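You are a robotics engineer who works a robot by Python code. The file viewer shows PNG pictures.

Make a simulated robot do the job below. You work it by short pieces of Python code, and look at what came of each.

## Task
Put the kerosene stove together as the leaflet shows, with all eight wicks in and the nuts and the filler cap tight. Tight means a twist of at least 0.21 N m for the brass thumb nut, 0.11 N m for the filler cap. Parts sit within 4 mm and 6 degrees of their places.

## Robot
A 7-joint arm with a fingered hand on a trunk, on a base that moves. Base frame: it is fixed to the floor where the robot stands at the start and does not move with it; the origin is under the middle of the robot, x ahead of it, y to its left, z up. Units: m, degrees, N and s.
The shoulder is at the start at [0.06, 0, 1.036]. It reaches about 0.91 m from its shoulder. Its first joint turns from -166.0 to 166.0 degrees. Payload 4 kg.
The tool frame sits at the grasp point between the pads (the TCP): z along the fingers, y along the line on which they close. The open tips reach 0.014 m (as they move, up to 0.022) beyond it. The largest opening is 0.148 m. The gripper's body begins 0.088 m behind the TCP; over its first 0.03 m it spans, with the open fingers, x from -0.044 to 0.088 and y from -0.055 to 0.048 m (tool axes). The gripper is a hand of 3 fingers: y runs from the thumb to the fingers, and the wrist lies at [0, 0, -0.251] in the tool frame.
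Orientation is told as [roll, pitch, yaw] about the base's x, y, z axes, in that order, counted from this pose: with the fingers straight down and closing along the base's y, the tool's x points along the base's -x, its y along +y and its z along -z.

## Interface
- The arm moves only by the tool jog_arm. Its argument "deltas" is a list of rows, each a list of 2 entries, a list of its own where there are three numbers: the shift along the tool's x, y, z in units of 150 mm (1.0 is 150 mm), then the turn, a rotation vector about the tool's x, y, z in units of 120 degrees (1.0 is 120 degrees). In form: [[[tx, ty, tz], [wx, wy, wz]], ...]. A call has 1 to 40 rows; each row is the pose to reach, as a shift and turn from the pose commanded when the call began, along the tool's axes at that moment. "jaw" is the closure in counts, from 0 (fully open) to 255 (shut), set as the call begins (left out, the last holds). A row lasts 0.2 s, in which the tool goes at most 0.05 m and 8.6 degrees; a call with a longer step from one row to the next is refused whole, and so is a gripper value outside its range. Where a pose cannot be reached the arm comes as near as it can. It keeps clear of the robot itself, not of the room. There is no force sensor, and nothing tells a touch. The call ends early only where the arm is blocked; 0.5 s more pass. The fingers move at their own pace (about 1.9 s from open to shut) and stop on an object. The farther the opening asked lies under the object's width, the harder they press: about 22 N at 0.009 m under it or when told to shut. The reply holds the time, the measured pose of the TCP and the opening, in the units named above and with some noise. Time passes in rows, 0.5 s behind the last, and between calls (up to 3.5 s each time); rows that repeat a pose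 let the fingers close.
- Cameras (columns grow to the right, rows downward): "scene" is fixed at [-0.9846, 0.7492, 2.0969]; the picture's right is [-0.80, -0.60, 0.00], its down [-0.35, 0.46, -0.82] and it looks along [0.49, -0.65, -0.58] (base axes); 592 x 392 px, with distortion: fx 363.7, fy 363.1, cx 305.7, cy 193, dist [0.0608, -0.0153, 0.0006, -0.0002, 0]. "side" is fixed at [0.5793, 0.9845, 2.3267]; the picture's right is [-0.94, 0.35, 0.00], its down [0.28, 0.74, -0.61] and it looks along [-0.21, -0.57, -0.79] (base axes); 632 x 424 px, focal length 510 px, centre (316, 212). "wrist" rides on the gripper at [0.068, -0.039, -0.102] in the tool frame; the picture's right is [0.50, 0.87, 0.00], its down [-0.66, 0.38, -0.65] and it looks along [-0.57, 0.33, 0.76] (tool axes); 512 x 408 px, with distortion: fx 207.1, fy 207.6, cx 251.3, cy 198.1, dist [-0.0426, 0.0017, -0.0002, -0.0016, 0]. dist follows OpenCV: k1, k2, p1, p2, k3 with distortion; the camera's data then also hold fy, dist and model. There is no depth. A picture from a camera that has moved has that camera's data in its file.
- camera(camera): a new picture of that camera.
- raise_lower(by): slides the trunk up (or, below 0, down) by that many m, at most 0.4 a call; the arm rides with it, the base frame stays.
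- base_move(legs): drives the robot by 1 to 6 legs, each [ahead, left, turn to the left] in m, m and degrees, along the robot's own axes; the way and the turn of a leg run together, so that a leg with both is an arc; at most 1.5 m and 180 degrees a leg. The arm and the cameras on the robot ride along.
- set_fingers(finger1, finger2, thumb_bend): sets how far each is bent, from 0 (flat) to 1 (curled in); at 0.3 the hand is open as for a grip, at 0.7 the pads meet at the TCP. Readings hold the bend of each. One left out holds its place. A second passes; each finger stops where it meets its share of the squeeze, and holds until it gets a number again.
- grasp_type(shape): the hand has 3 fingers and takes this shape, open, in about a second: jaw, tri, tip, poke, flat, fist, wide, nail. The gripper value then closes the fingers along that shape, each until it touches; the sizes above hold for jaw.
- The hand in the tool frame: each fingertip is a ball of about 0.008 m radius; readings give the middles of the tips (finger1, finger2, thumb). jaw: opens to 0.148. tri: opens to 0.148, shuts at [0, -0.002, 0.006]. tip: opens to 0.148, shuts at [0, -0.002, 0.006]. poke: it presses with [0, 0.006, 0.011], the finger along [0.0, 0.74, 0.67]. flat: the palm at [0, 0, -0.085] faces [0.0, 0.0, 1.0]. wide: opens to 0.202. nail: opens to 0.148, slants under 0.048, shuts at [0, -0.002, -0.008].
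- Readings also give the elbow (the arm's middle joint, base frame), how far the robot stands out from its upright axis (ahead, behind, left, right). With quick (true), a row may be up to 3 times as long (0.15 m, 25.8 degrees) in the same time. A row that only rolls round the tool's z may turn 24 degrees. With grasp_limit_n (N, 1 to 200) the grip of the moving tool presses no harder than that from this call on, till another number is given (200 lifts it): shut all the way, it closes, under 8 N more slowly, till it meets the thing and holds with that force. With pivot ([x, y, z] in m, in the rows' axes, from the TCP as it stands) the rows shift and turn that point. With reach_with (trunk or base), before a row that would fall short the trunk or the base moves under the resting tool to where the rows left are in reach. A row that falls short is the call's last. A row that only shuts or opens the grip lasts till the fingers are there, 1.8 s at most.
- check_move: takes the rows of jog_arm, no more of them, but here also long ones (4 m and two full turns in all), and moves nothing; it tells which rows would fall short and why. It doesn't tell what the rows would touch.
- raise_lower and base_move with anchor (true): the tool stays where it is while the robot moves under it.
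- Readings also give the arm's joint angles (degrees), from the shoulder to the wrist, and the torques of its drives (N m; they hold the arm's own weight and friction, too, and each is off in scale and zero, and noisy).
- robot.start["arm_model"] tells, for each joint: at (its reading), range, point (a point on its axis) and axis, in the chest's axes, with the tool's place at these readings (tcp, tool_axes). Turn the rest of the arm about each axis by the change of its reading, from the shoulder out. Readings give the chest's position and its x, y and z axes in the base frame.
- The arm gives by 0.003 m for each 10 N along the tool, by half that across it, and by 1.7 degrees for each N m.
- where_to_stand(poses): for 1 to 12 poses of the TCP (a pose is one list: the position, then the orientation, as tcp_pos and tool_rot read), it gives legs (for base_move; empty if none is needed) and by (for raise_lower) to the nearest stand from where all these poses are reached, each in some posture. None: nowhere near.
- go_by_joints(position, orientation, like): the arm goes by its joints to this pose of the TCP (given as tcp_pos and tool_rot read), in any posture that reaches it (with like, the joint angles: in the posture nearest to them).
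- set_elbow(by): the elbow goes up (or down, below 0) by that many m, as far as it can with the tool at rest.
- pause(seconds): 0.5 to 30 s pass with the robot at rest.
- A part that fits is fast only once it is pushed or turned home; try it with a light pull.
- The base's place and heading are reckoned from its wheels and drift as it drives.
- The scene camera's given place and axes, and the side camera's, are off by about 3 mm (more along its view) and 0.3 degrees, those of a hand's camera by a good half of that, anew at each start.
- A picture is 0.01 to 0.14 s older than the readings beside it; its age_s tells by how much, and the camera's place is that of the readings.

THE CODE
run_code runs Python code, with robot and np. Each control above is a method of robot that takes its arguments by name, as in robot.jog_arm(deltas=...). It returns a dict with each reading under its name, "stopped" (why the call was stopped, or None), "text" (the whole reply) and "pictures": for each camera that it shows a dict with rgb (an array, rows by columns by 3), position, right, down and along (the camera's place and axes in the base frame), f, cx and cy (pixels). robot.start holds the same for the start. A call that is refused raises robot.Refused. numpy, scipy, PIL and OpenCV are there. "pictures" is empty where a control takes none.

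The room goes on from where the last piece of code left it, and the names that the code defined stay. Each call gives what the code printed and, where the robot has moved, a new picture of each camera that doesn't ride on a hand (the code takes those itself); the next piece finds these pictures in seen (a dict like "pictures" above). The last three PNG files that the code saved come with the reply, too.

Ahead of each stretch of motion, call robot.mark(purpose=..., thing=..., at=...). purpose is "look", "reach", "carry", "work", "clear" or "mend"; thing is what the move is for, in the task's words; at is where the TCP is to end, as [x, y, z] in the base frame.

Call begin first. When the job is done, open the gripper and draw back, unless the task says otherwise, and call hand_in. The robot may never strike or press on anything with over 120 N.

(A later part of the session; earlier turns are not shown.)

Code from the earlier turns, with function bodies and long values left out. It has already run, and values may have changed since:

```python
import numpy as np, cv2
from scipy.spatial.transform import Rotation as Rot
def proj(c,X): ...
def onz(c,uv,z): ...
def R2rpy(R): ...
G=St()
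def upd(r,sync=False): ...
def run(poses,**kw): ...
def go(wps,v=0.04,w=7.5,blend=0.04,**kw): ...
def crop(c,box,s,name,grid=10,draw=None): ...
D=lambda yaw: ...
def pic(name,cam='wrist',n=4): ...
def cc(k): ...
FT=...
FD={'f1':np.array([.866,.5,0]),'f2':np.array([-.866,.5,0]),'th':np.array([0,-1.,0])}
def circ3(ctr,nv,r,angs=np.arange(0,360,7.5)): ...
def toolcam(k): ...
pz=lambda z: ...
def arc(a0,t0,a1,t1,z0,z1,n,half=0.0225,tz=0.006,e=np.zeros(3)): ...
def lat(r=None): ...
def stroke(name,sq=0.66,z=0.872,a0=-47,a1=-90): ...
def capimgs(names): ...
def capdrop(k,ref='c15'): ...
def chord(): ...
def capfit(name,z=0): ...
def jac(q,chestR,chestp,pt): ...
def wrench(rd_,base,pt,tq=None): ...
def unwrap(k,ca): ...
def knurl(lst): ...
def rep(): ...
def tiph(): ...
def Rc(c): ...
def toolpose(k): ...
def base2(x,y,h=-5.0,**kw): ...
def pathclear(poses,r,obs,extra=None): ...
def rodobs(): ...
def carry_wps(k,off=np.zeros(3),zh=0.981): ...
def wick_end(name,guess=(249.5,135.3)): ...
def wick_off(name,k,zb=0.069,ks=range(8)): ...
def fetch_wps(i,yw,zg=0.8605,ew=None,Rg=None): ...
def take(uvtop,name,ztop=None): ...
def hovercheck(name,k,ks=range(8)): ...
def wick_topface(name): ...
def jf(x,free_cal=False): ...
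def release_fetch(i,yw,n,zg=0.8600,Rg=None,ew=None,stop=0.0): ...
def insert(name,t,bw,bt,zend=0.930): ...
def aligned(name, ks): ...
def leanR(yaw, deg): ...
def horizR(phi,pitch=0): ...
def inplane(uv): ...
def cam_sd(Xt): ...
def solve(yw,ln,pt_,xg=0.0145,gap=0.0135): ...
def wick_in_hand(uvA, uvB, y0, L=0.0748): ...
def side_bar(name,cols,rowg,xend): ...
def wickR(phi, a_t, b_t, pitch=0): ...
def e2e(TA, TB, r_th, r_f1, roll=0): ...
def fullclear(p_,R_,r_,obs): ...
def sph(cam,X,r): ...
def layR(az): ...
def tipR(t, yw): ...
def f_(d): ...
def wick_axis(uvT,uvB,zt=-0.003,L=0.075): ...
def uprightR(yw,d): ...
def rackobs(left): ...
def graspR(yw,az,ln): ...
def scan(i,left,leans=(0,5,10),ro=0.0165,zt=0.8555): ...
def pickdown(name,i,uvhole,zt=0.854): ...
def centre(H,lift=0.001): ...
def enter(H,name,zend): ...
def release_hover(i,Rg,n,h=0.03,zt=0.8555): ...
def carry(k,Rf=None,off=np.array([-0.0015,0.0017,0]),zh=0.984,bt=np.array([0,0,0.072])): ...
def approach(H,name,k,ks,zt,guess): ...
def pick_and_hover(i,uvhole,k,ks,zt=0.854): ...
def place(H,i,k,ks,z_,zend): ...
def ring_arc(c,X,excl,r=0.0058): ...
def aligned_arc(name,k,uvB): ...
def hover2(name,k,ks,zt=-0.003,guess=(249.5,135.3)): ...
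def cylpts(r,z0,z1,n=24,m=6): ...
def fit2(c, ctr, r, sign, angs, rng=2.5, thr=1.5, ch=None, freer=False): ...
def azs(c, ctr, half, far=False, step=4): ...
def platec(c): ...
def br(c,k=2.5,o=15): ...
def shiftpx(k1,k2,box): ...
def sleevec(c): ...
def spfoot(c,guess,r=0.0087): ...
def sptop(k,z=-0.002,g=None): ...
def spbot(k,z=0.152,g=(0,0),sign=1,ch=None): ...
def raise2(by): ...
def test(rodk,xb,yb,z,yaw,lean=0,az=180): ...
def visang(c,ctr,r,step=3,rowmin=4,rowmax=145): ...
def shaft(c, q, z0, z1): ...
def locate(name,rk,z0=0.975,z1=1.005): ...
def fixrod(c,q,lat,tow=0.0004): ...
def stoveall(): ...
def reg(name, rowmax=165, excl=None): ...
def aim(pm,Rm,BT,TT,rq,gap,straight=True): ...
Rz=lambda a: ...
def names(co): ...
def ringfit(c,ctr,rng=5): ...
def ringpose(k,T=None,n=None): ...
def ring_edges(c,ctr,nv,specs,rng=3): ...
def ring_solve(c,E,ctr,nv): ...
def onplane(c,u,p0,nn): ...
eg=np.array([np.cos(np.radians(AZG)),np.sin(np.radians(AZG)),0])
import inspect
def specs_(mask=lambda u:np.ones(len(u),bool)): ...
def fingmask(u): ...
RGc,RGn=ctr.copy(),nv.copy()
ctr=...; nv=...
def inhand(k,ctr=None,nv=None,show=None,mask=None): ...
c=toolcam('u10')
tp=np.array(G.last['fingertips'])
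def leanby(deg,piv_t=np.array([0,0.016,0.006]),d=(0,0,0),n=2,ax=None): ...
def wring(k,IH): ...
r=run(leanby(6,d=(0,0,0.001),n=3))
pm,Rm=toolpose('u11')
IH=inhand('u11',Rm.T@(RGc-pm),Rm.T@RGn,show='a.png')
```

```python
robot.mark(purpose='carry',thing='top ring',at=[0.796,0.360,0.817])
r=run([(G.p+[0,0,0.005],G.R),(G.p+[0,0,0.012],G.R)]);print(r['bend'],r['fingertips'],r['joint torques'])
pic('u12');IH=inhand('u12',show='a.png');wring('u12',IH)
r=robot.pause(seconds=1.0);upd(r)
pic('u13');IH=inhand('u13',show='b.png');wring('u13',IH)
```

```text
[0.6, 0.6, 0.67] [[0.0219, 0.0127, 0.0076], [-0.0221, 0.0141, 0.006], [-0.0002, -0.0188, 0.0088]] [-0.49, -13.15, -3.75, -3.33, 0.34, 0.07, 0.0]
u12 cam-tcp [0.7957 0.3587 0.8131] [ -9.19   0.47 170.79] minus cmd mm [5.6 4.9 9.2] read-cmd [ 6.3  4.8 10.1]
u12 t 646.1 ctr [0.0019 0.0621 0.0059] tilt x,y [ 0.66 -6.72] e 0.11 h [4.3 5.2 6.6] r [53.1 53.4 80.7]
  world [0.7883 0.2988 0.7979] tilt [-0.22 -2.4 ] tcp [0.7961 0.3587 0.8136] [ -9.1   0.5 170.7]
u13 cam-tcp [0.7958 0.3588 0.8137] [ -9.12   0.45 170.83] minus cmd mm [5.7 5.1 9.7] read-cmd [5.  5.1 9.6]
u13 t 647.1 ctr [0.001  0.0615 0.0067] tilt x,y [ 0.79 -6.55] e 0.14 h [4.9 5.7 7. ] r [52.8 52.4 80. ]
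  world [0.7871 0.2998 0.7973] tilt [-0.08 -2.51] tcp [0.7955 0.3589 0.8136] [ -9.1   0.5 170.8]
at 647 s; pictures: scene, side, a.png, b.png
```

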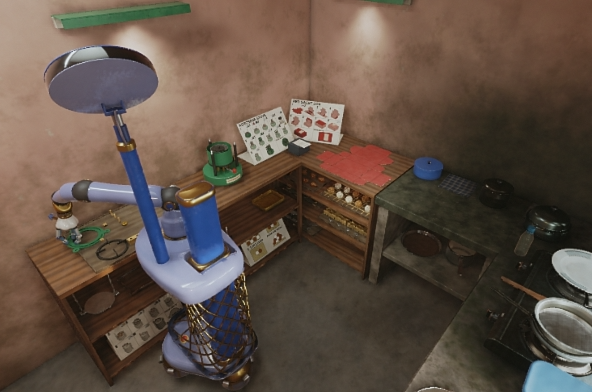

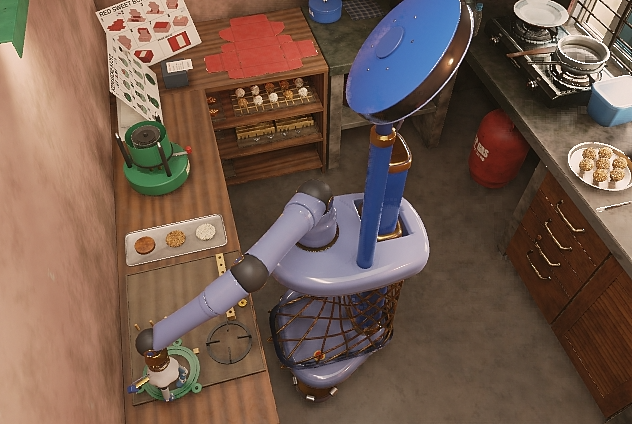

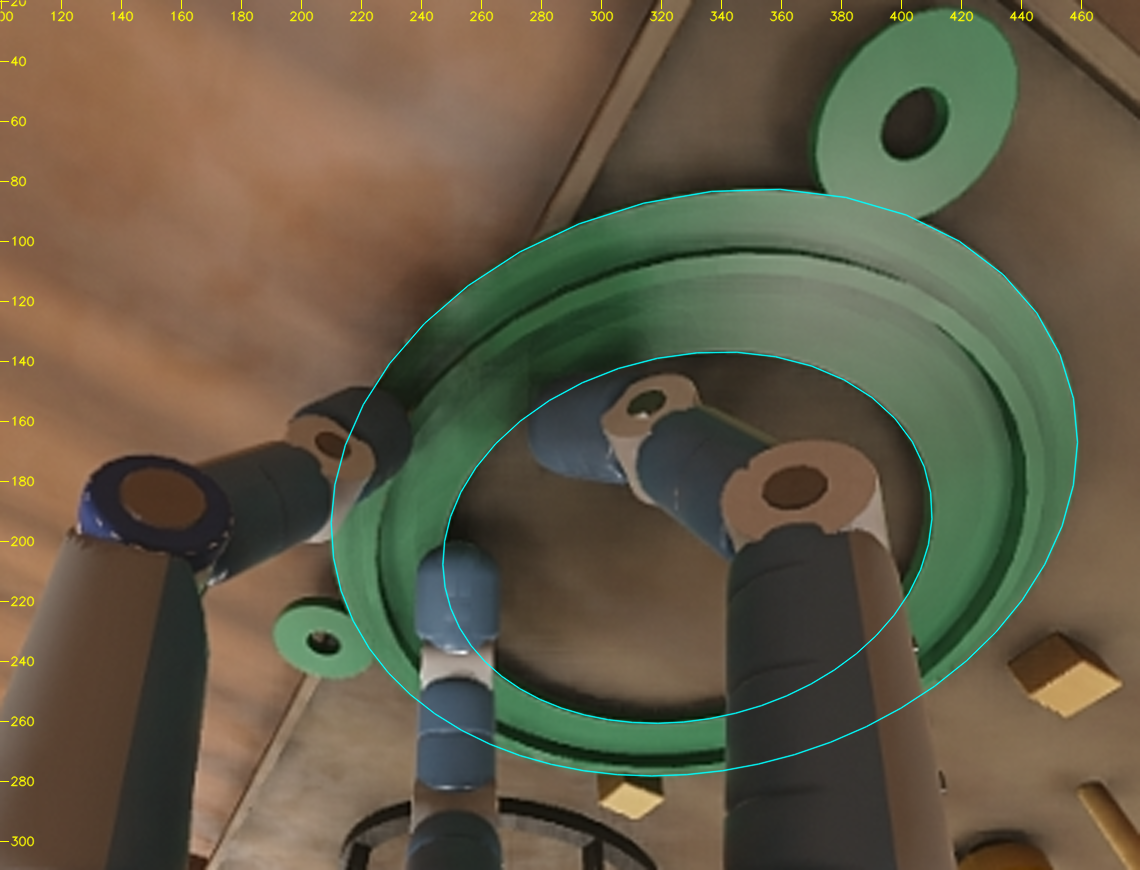

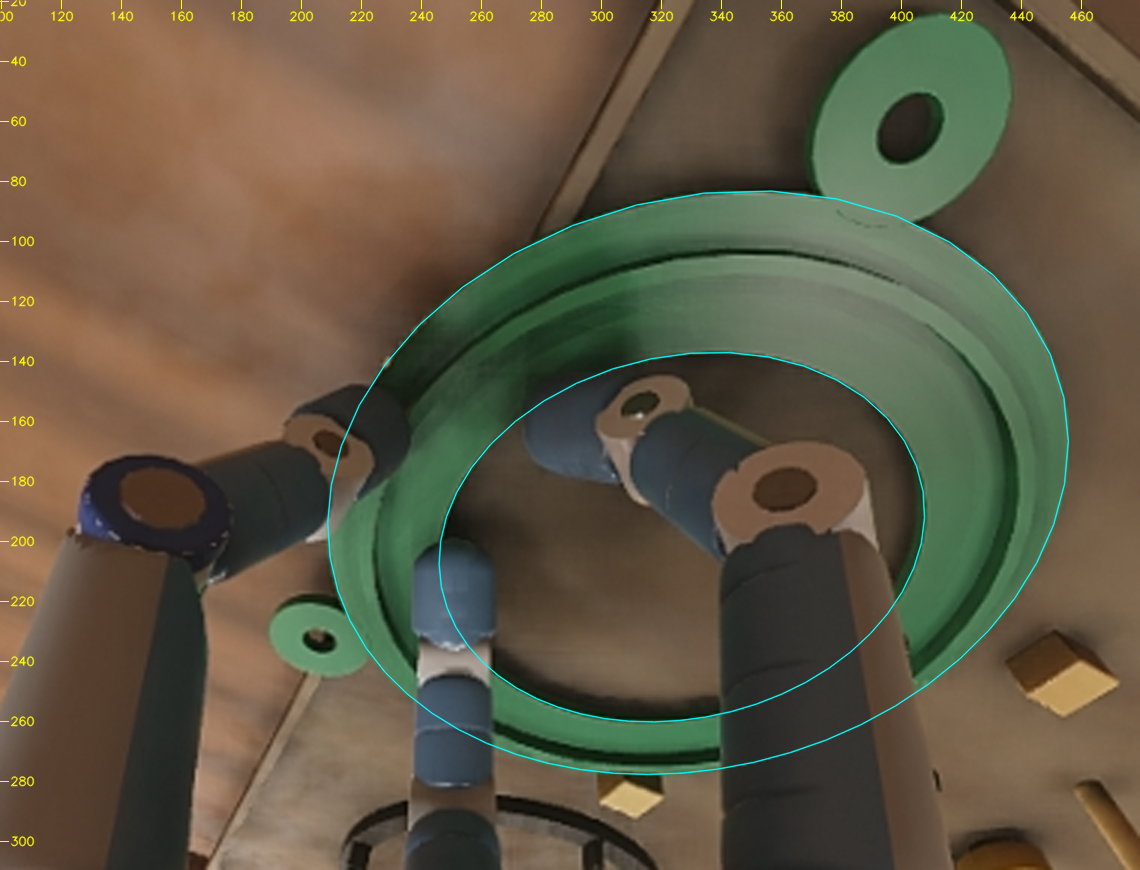

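```python
c=cc('u7')
a=crop(br(c,1.8,10),(250,0,512,130),4,'a.png',grid=10)
b=crop(br(c,1.8,10),(150,170,340,310),5,'b.png',grid=10)
for k in ['u7','u8','u13']:
    print(k, cc(k)['position'])
ctr,nv=np.array([0.7858,0.3034,0.7964]),np.array([-0.0039,-0.0281,0.9996])
E_=onplane(c,[(356,46),(200.5,208)],ctr,nv);print(E_,np.linalg.norm(E_-ctr,axis=1))
```

```text
u7 [0.8657 0.3704 0.9455]
u8 [0.8668 0.3748 0.913 ]
u13 [0.8654 0.3701 0.9211]
[[0.8817 0.3213 0.7973]
 [0.7226 0.378  0.7983]] [0.0975 0.0978]
at 647 s; pictures: a.png, b.png
```

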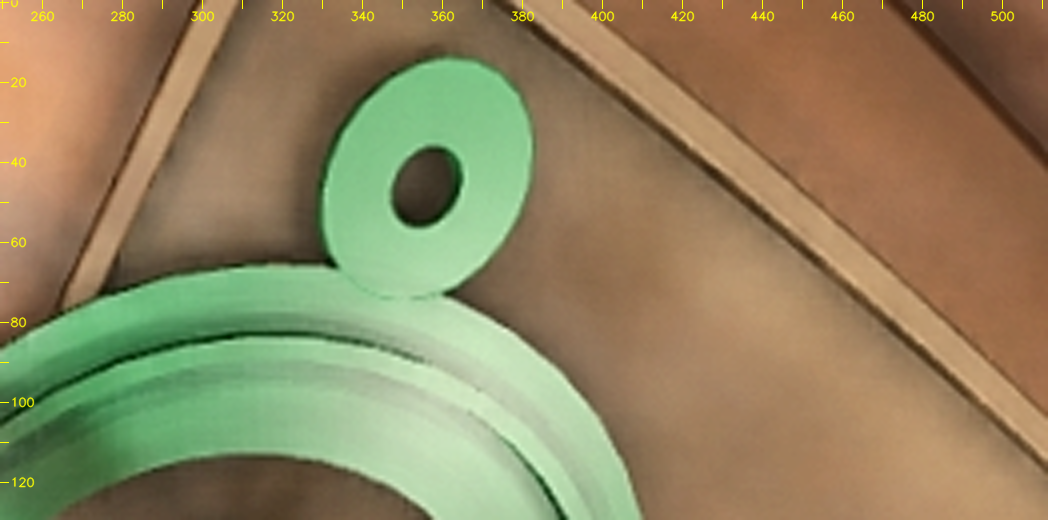

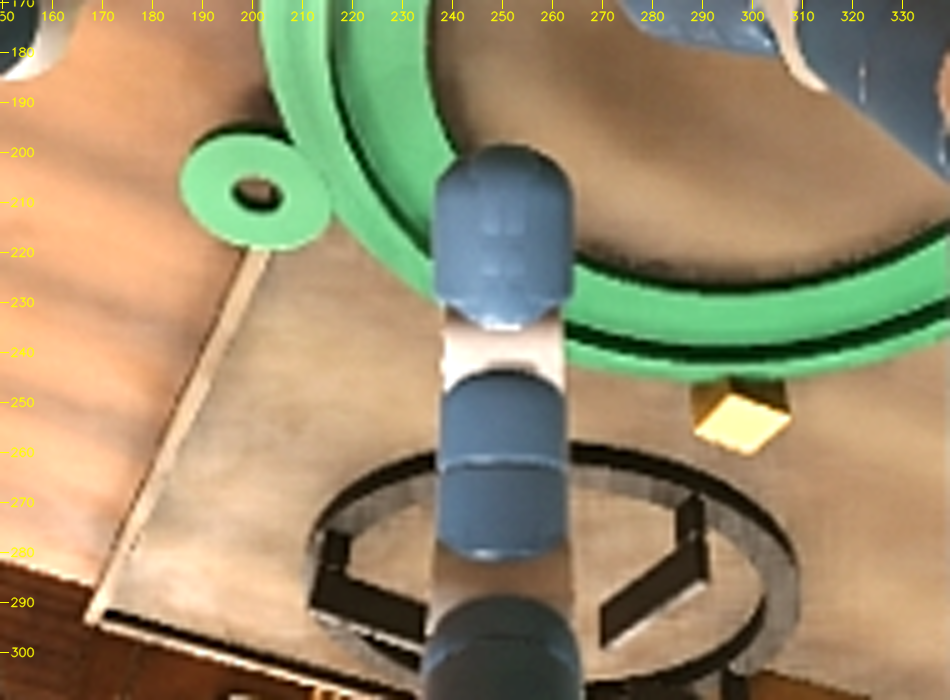

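```python
c=cc('u7')
print('rim outer',onz(c,[(300.5,0),(266,75),(199,221),(167,292)],0.794))
print('rim inner',onz(c,[(308.5,0),(275,73),(203.5,221),(171,290)],0.794))
print('back rim inner',onz(c,[(379,2),(508,112)],0.794))
print('block',onz(c,[(289,255),(296,249),(307.5,254),(299,260.5)],0.801))
crop(br(c,1.8,10),(280,115,440,235),6,'a.png',grid=10)
print(list(G.pics.keys())[-25:])
```

```text
rim outer [[0.8883 0.3604 0.794 ]
 [0.8478 0.3635 0.794 ]
 [0.6999 0.3758 0.794 ]
 [0.5227 0.3907 0.794 ]]
rim inner [[0.8898 0.3564 0.794 ]
 [0.851  0.3586 0.794 ]
 [0.7019 0.3714 0.794 ]
 [0.5327 0.3856 0.794 ]]
back rim inner [[0.9035 0.3209 0.794 ]
 [0.8939 0.1991 0.794 ]]
block [[0.6971 0.2701 0.801 ]
 [0.7097 0.2681 0.801 ]
 [0.7073 0.2524 0.801 ]
 [0.6928 0.255  0.801 ]]
['t2', 't3', 't4', 't5', 't6', 't7', 'sideZ4', 't8', 't9', 't10', 'u1', 'u2', 'u3', 'u4', 'u5', 'sideZ5', 'u6', 'u7', 's7', 'u8', 'u9', 'u10', 'u11', 'u12', 'u13']
at 647 s; pictures: a.png
```

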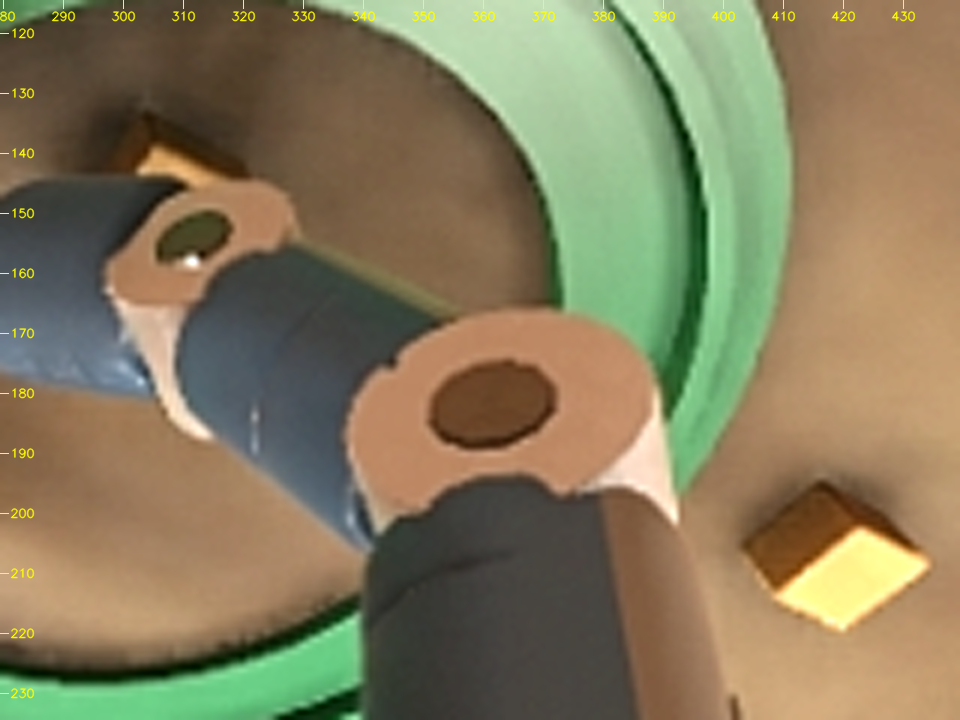

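```python
pm,Rm=toolpose('u13');off=pm-G.p
C0=np.array([0.7875,0.2995,0.797])-off
ps=[]
for s in [0.1,0.28,0.5,0.72,0.9,1.0]:
    Q=Rz(-12*min(1,s*1.1));ps.append((C0+Q@(G.p-C0)+[0,0.0425*s,0],Q@G.R))
robot.mark(purpose='mend',thing='top ring',at=(ps[-1][0]+off).round(3).tolist())
r=run(ps);print(r['bend'],r['fingertips'],r['joint torques'])
pic('u14');IH=inhand('u14',show='a.png');wring('u14',IH)
```

```text
[0.61, 0.6, 0.71] [[0.0223, 0.0132, 0.0066], [-0.026, 0.0087, 0.0062], [-0.0002, -0.003, 0.002]] [-1.27, -13.0, -2.85, -2.82, 0.46, 0.11, -0.06]
u14 cam-tcp [0.8064 0.3988 0.8155] [ -9.49   0.32 159.06] minus cmd mm [ 4.1  5.5 11.5] read-cmd [ 4.3  6.3 11.1]
u14 t 648.8 ctr [0.0045 0.0702 0.0071] tilt x,y [ 0.92 -7.86] e 0.18 h [ 8.6  8.8 15. ] r [59.1 68.  72. ]
  world [0.7864 0.334  0.7967] tilt [-0.05 -1.7 ] tcp [0.8065 0.3992 0.8152] [ -9.5   0.4 159. ]
at 649 s; pictures: scene, side, a.png
```

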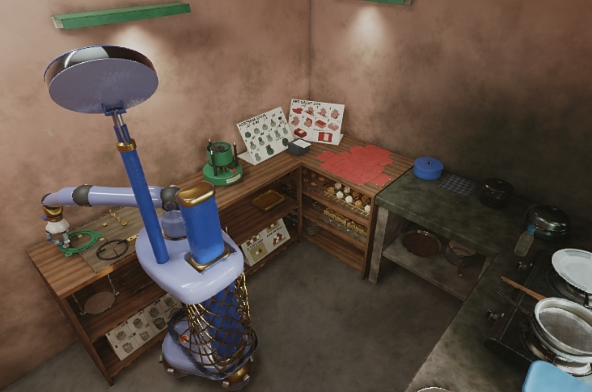

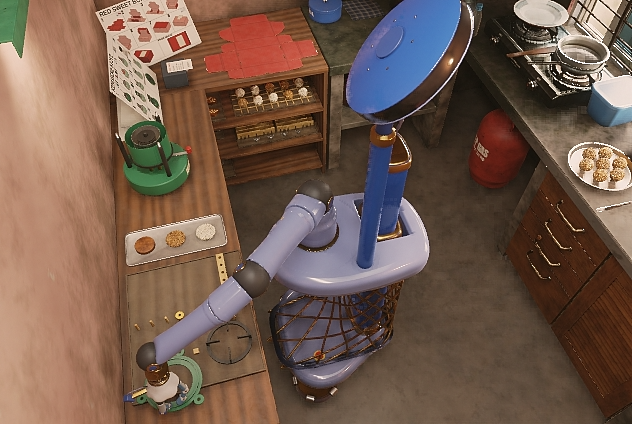

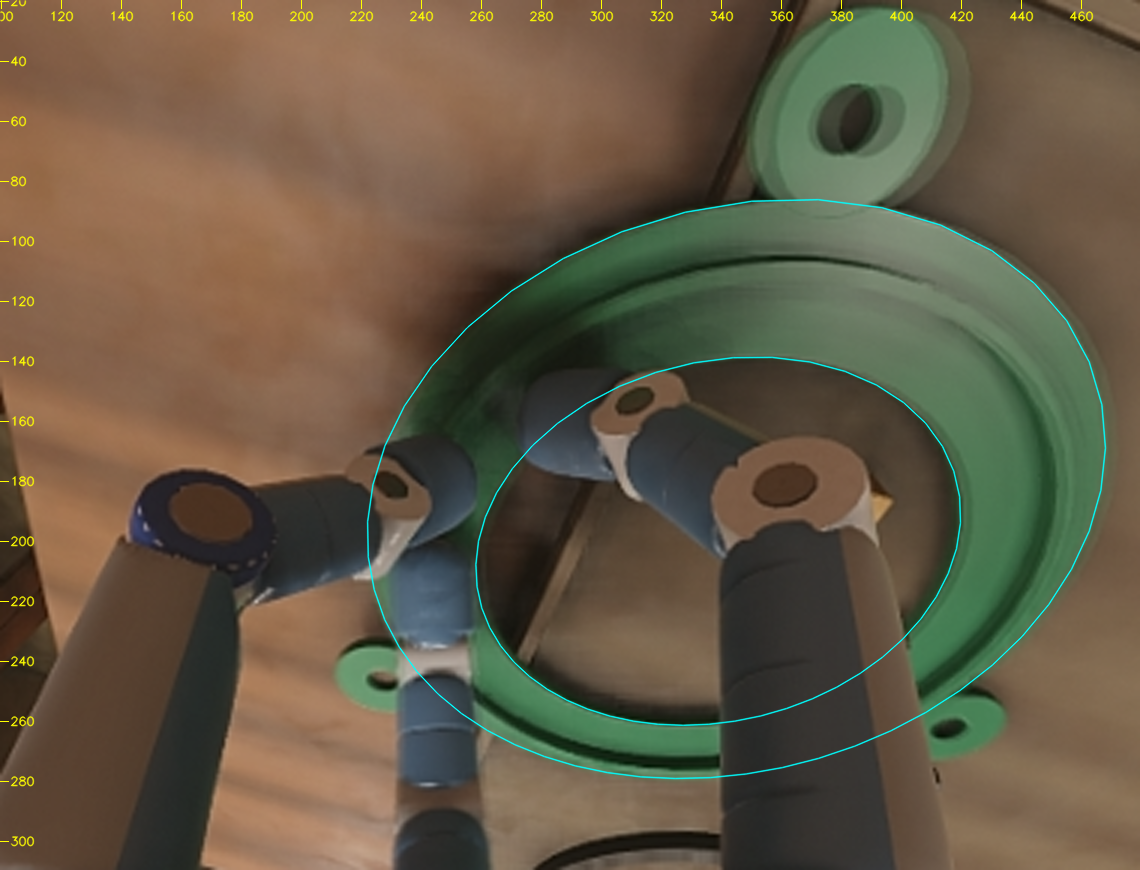

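```python
def fm2(u):
    m=np.ones(len(u),bool)
    m&=~((u[:,0]>215)&(u[:,0]<262)&(u[:,1]>160))
    m&=~((u[:,0]>336)&(u[:,1]>165)&(u[:,0]<410))
    m&=~((u[:,0]>270)&(u[:,0]<335)&(u[:,1]>138)&(u[:,1]<190))
    return m
pic('u15');IH=inhand('u15',show='a.png',mask=fm2);RGc,RGn=wring('u15',IH)
crop(br(cc('u15'),1.8,10),(200,0,480,300),4,'b.png',grid=10)
print(G.last['clock'])
```

```text
u15 cam-tcp [0.8065 0.3991 0.8155] [ -9.51   0.31 159.06] minus cmd mm [ 4.2  5.8 11.5] read-cmd [ 4.3  6.3 11.1]
u15 t 648.8 ctr [0.0032 0.0674 0.0075] tilt x,y [ 0.9  -7.65] e 0.12 h [ 8.5  8.7 14.8] r [56.8 65.  69.1]
  world [0.7863 0.3373 0.7967] tilt [-0.14 -1.91] tcp [0.8066 0.3993 0.8152] [ -9.5   0.4 159. ]
648.8
at 649 s; pictures: a.png, b.png
```

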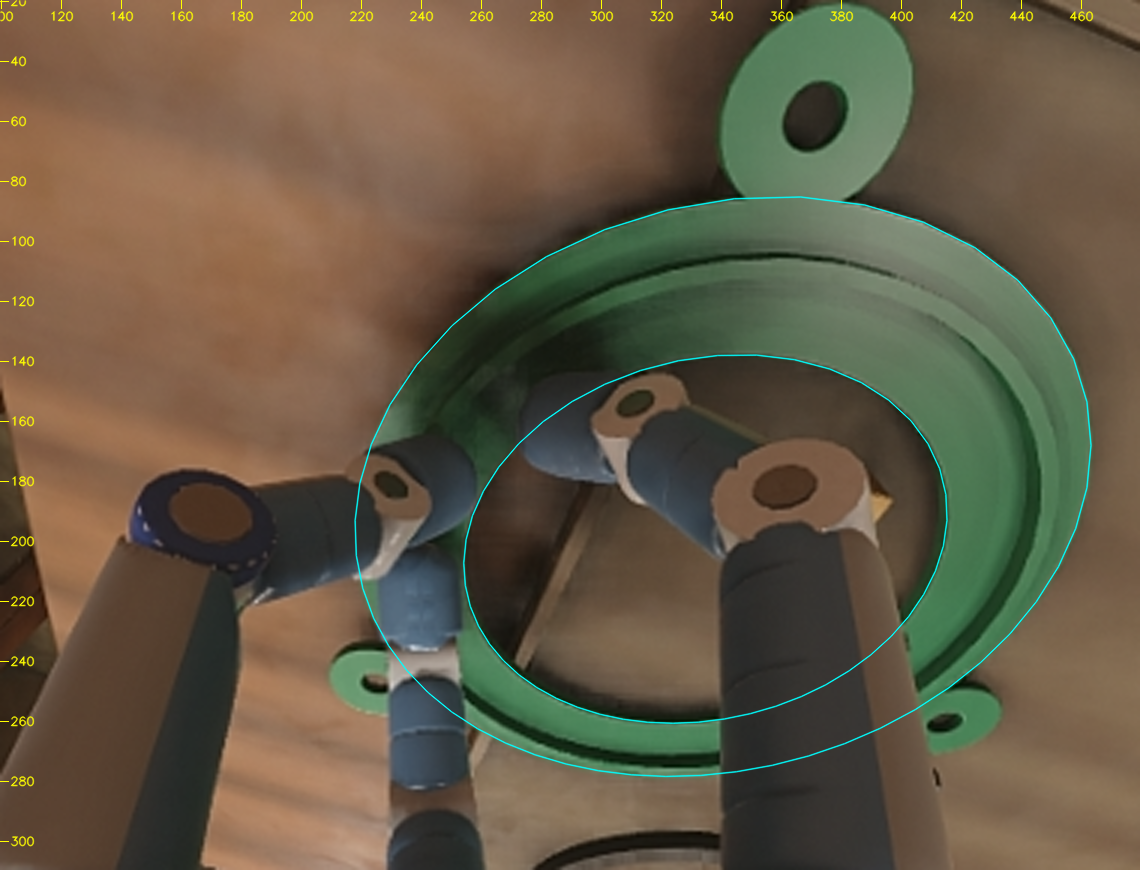

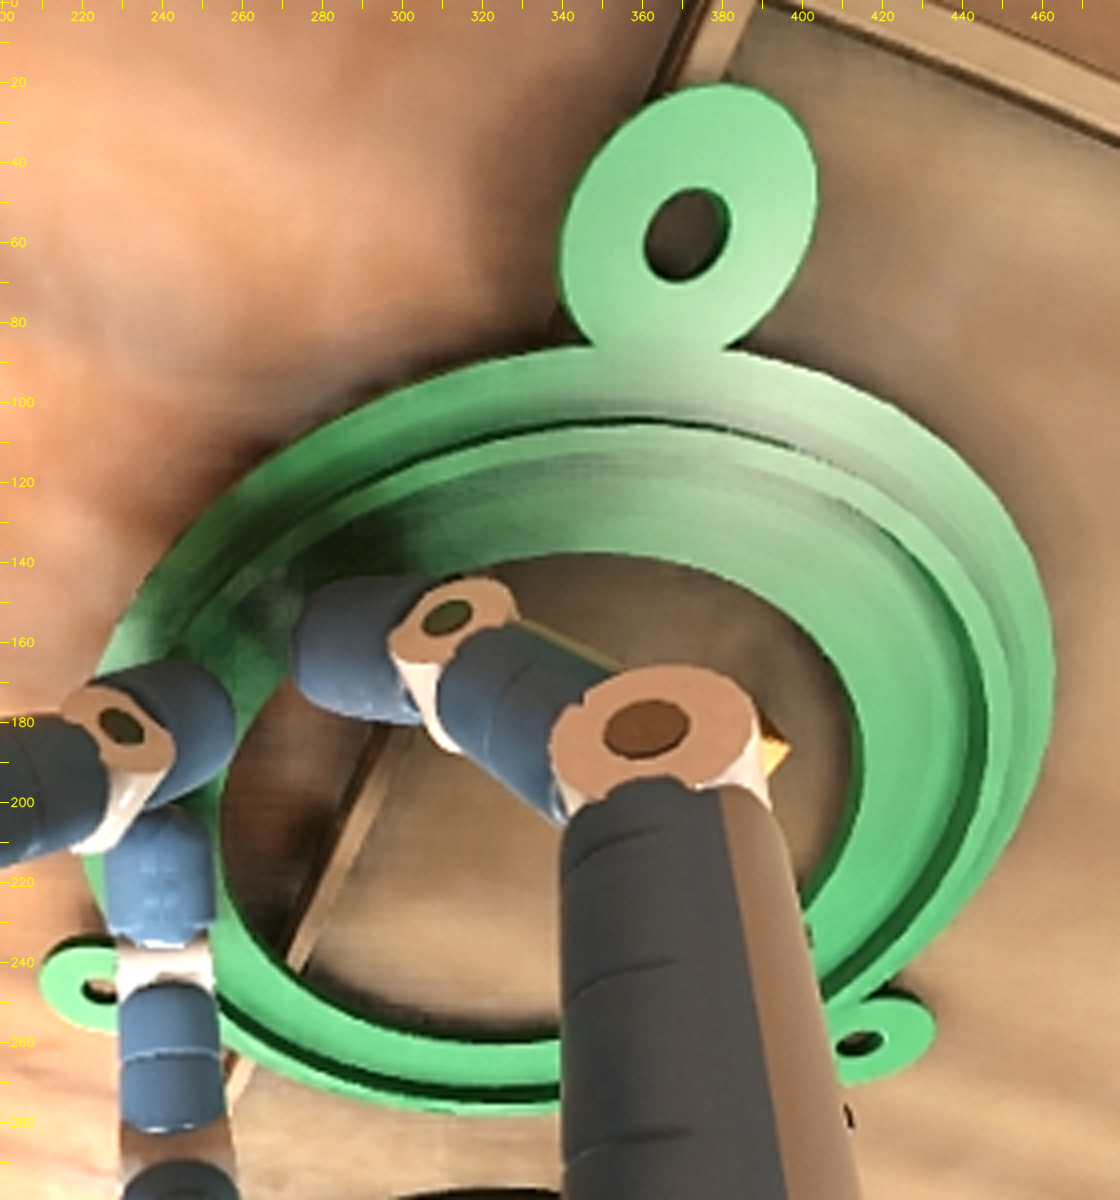

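```python
c=cc('u15');E_=onplane(c,[(371,58),(414.5,260),(225,247)],RGc,RGn);print(np.degrees(np.arctan2(*(E_-RGc)[:,1::-1].T)),np.linalg.norm(E_-RGc,axis=1))
pm,Rm=toolpose('u15');off=pm-G.p;ROF=Rm@G.R.T
eg=np.array([np.cos(np.radians(85)),np.sin(np.radians(85)),0])
Rt=Rot.from_rotvec(np.array([eg[1],-eg[0],0])*np.radians(5.4)).as_matrix()@D(175)
print(R2rpy(Rt),Rt@[0,-1,0])
midt=np.array([0,0.013,0.006])
def tcpfor(along,h):
    egp=eg-RGn*(eg@RGn);egp/=np.linalg.norm(egp)
    return RGc+along*egp+h*RGn-Rt@midt
Rcm=ROF.T@Rt
T1=tcpfor(0.042,0.015);print(T1,pm)
robot.mark(purpose='mend',thing='top ring',at=tcpfor(0.044,-0.003).round(3).tolist())
r=go([(G.p+[0,0,0.006],G.R),(T1-off,Rcm)],v=0.012,w=6,blend=0.004)
r=robot.set_fingers(finger1=0.607,finger2=0.607,thumb_bend=0.515);upd(r);print(r['bend'],r['fingertips'])
r=go([(tcpfor(0.042,0.005)-off,Rcm)],v=0.006)
pic('u16');pm,Rm=toolpose('u16');IH=inhand('u16',Rm.T@(RGc-pm),Rm.T@RGn,show='a.png');wring('u16',IH)
```

```text
[   9.926  -109.8487  129.7367] [0.0975 0.0969 0.0973]
[ -5.4   0.  175. ] [0.0868 0.9918 0.0941]
[0.791  0.3909 0.8203] [0.8066 0.3993 0.8152]
[0.6, 0.6, 0.51] [[0.023, 0.013, 0.0058], [-0.0236, 0.013, 0.0052], [-0.0004, -0.0417, 0.0059]]
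u16 cam-tcp [0.7924 0.3909 0.8089] [ -5.49   0.05 174.54] minus cmd mm [5.7 5.6 9.9] read-cmd [ 4.6  4.2 10.1]
u16 t 652.5 ctr [0.0002 0.0558 0.008 ] tilt x,y [ 0.08 -3.42] e 0.1 h [4.8 5.3 8.1] r [48.3 48.7 97.9]
  world [0.7869 0.3356 0.7958] tilt [-0.09 -2.02] tcp [0.7919 0.3901 0.809 ] [ -5.4  -0.  174.6]
at 652 s; pictures: scene, side, a.png
```

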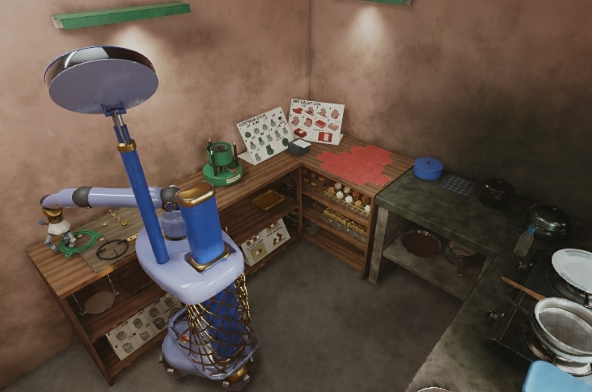

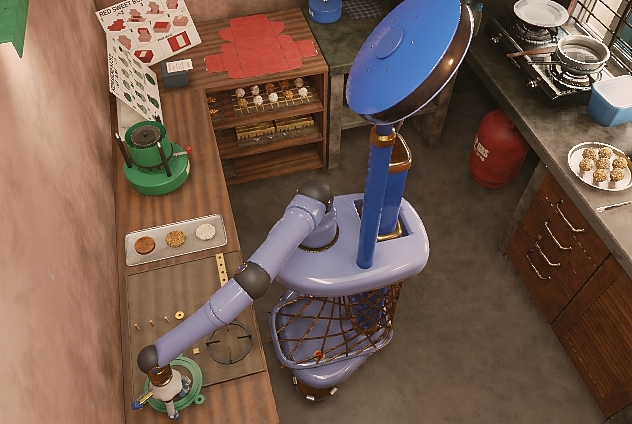

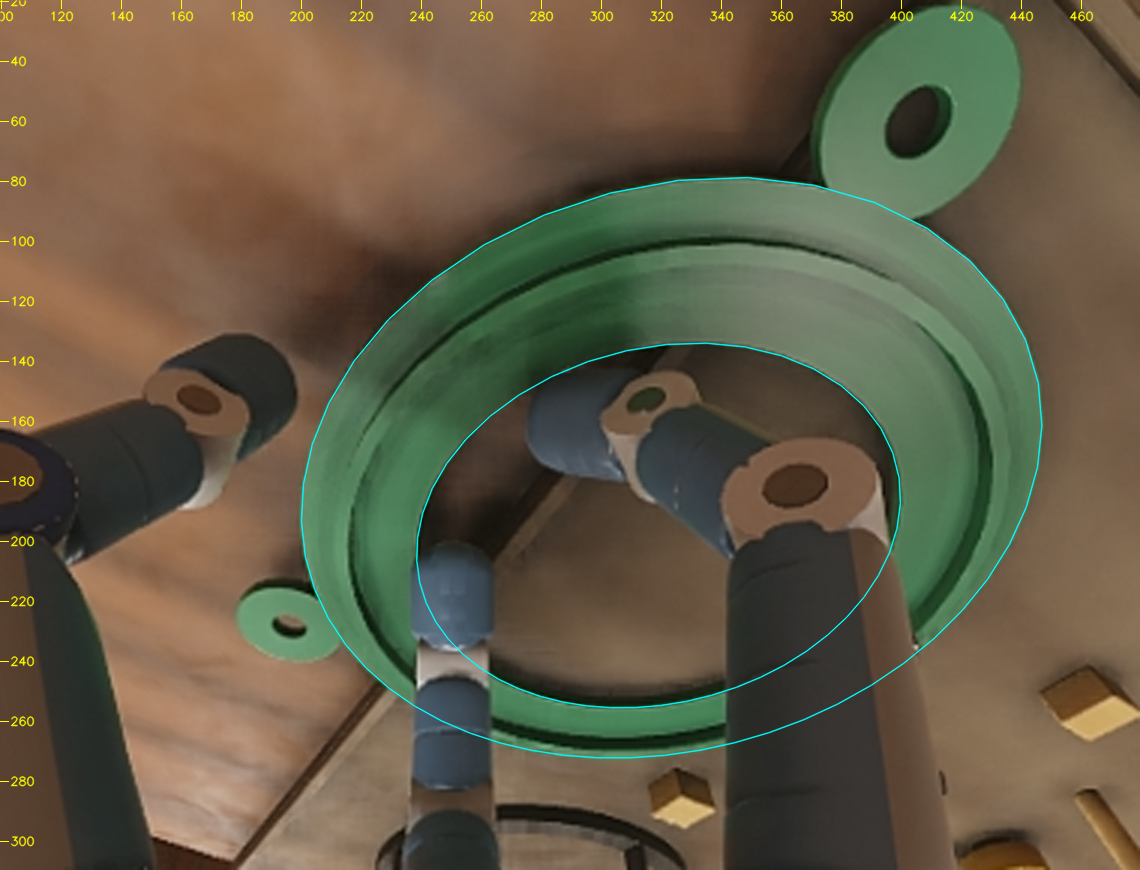

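```python
r=run([(G.p+[0,0,-0.005]+0.0002*eg,G.R),(G.p+[0,0,-0.0083]+0.0008*eg,G.R)]);print(r['joint torques'])
pic('u17');pm,Rm=toolpose('u17');IH=inhand('u17',IH[0]-[0,0,0.008],IH[1]);wring('u17',IH)
tips=np.array(r['fingertips']);hh=(tips-IH[0])@IH[1]
if -0.0045<hh[:2].mean()<-0.002:
    r=robot.set_fingers(thumb_bend=0.595);upd(r);print(r['bend'],r['fingertips'],r['joint torques'])
    pic('u18');IH=inhand('u18',show='a.png');wring('u18',IH)
    crop(br(toolcam('u18'),2.2,10),(160,120,340,250),7,'b.png',grid=10,draw=[(t,(255,255,0)) for t in np.array(r['fingertips'])]);
```

```text
[-0.41, -13.55, -3.25, -2.91, 0.22, -0.12, -0.12]
u17 cam-tcp [0.793  0.3918 0.8017] [ -5.44  -0.09 174.62] minus cmd mm [ 6.2  5.8 11. ] read-cmd [ 5.8  5.5 11.1]
u17 t 653.1 ctr [0.0007 0.0558 0.0001] tilt x,y [ 0.1 -3.4] e 0.14 h [-3.1 -2.6  0.3] r [48.5 49.4 98.3]
  world [0.7883 0.3363 0.7963] tilt [ 0.01 -2.02] tcp [0.7928 0.3917 0.8017] [ -5.4  -0.1 174.6]
[0.6, 0.6, 0.59] [[0.0231, 0.0135, 0.0054], [-0.0235, 0.0139, 0.0063], [0.0004, -0.0283, 0.0058]] [-0.55, -13.23, -3.33, -3.1, 0.35, 0.02, -0.06]
u18 cam-tcp [0.7931 0.3913 0.8015] [ -5.39  -0.09 174.68] minus cmd mm [ 6.3  5.2 10.8] read-cmd [ 6.2  5.2 11. ]
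u18 t 654.4 ctr [ 0.0001  0.0603 -0.0009] tilt x,y [ 0.08 -3.51] e 0.14 h [-3.4 -4.4 -1.2] r [52.4 52.4 88.8]
  world [0.7875 0.3313 0.7969] tilt [-0.04 -1.79] tcp [0.7931 0.3912 0.8016] [ -5.3  -0.  174.6]
at 654 s; pictures: scene, side, a.png, b.png
```

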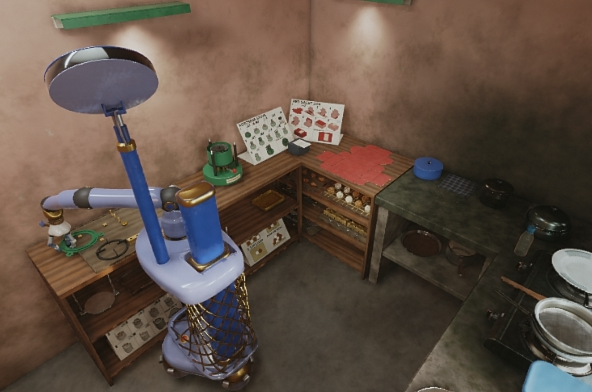

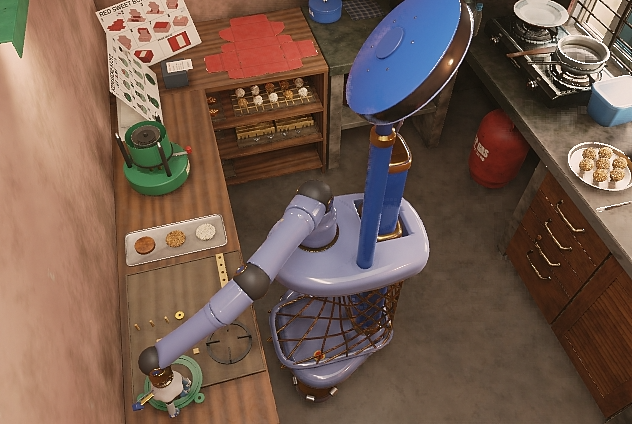

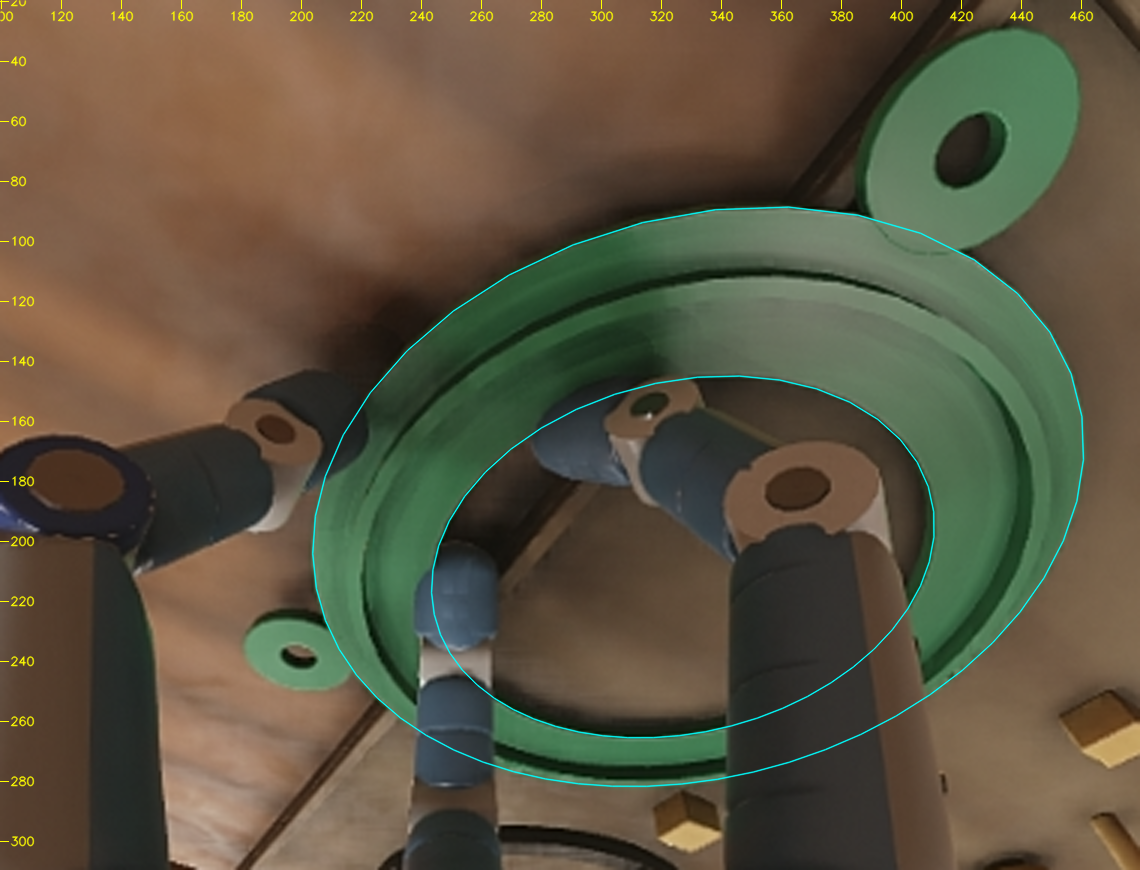

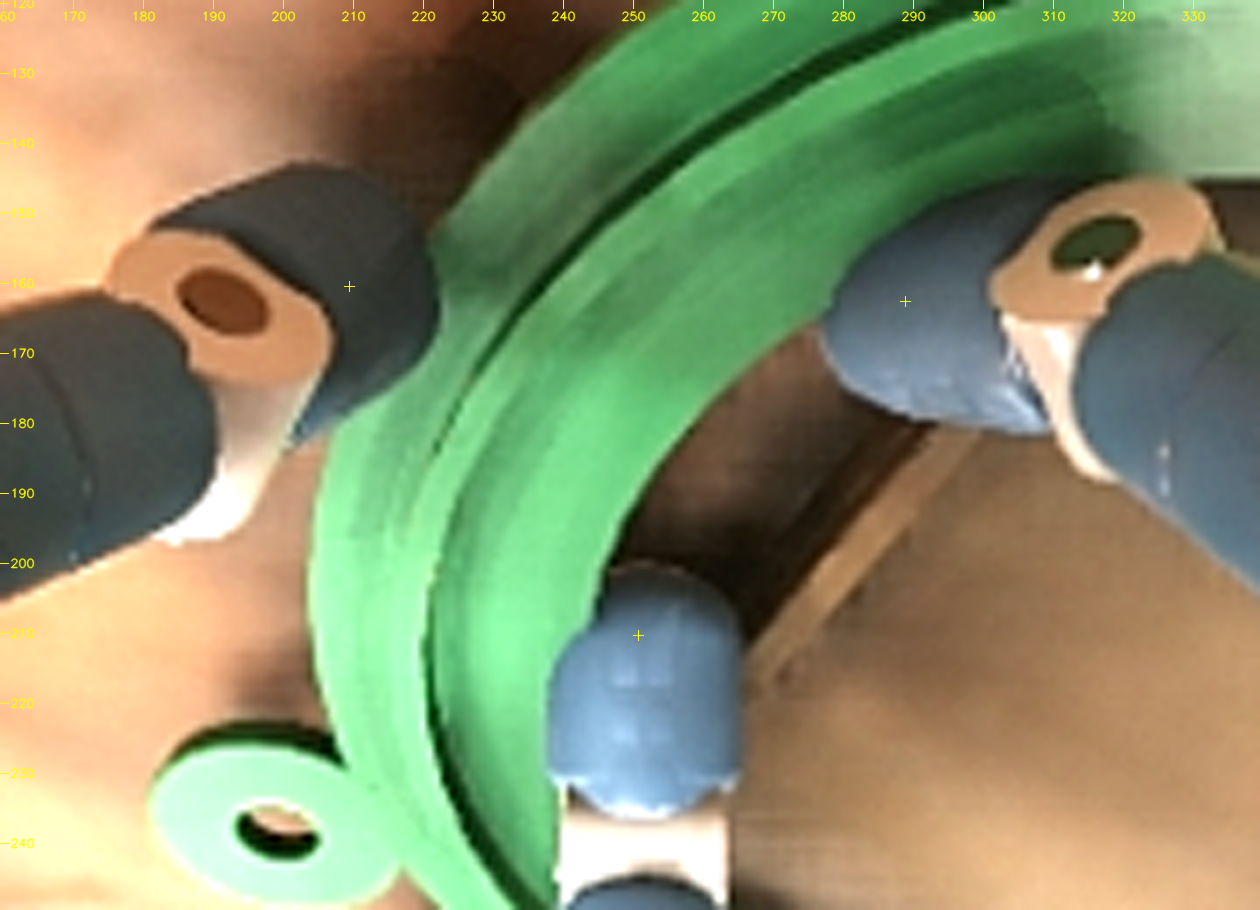

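```python
r=robot.set_fingers(thumb_bend=0.628);upd(r);print(r['bend'],r['fingertips'],r['joint torques'])
pic('u19');IH=inhand('u19');wring('u19',IH)
tips=np.array(r['fingertips']);hh=(tips-IH[0])@IH[1]
if hh[:2].mean()<-1e-3 and hh[2]<1e-3:
    robot.mark(purpose='carry',thing='top ring',at=[0.793,0.391,0.815])
    r=run([(G.p+[0,0,0.005],G.R),(G.p+[0,0,0.013],G.R)]);print(r['bend'],r['fingertips'],r['joint torques'])
    pic('u20');IH=inhand('u20',show='a.png');wring('u20',IH)
    r=robot.pause(seconds=1.0);upd(r)
    pic('u21');IH=inhand('u21',show='b.png');wring('u21',IH)
```

```text
[0.6, 0.6, 0.62] [[0.0226, 0.014, 0.0065], [-0.0219, 0.0139, 0.0063], [0.0007, -0.0274, 0.0081]] [-0.79, -12.53, -3.19, -2.91, 0.24, -0.13, -0.06]
u19 cam-tcp [0.7928 0.3915 0.8014] [ -5.5   -0.03 174.62] minus cmd mm [ 6.   5.5 10.6] read-cmd [ 5.9  5.5 10.9]
u19 t 655.8 ctr [ 0.0003  0.0605 -0.0019] tilt x,y [ 0.15 -5.23] e 0.13 h [-4.1 -4.  -2. ] r [52.1 52.1 88.4]
  world [0.7873 0.3314 0.7977] tilt [ 0.14 -0.22] tcp [0.7928 0.3915 0.8015] [ -5.5  -0.  174.6]
[0.59, 0.6, 0.62] [[0.0226, 0.014, 0.0065], [-0.0221, 0.0149, 0.0065], [0.0007, -0.0274, 0.0081]] [-0.45, -13.79, -3.9, -3.33, 0.1, 0.07, -0.03]
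u20 cam-tcp [0.7922 0.3919 0.8146] [ -5.6    0.07 174.61] minus cmd mm [ 5.4  5.9 10.9] read-cmd [6.7 5.6 9.7]
u20 t 656.6 ctr [0.0004 0.0609 0.0049] tilt x,y [ 3.28 -0.42] e 0.15 h [-0.  -2.6 -2.6] r [51.9 51.2 88.3]
  world [0.7876 0.3319 0.8033] tilt [ 2.74 -5.4 ] tcp [0.7929 0.3918 0.814 ] [ -5.6   0.  174.6]
u21 cam-tcp [0.7923 0.392  0.8143] [ -5.57   0.05 174.62] minus cmd mm [ 5.5  6.  10.6] read-cmd [6.8 5.8 9.5]
u21 t 657.6 ctr [0.0004 0.0609 0.0053] tilt x,y [ 3.32 -0.33] e 0.13 h [ 0.3 -2.3 -2.3] r [51.9 51.2 88.3]
  world [0.7877 0.332  0.8026] tilt [ 2.79 -5.48] tcp [0.7929 0.3919 0.8138] [ -5.5   0.  174.6]
at 658 s; pictures: scene, side, a.png, b.png
```

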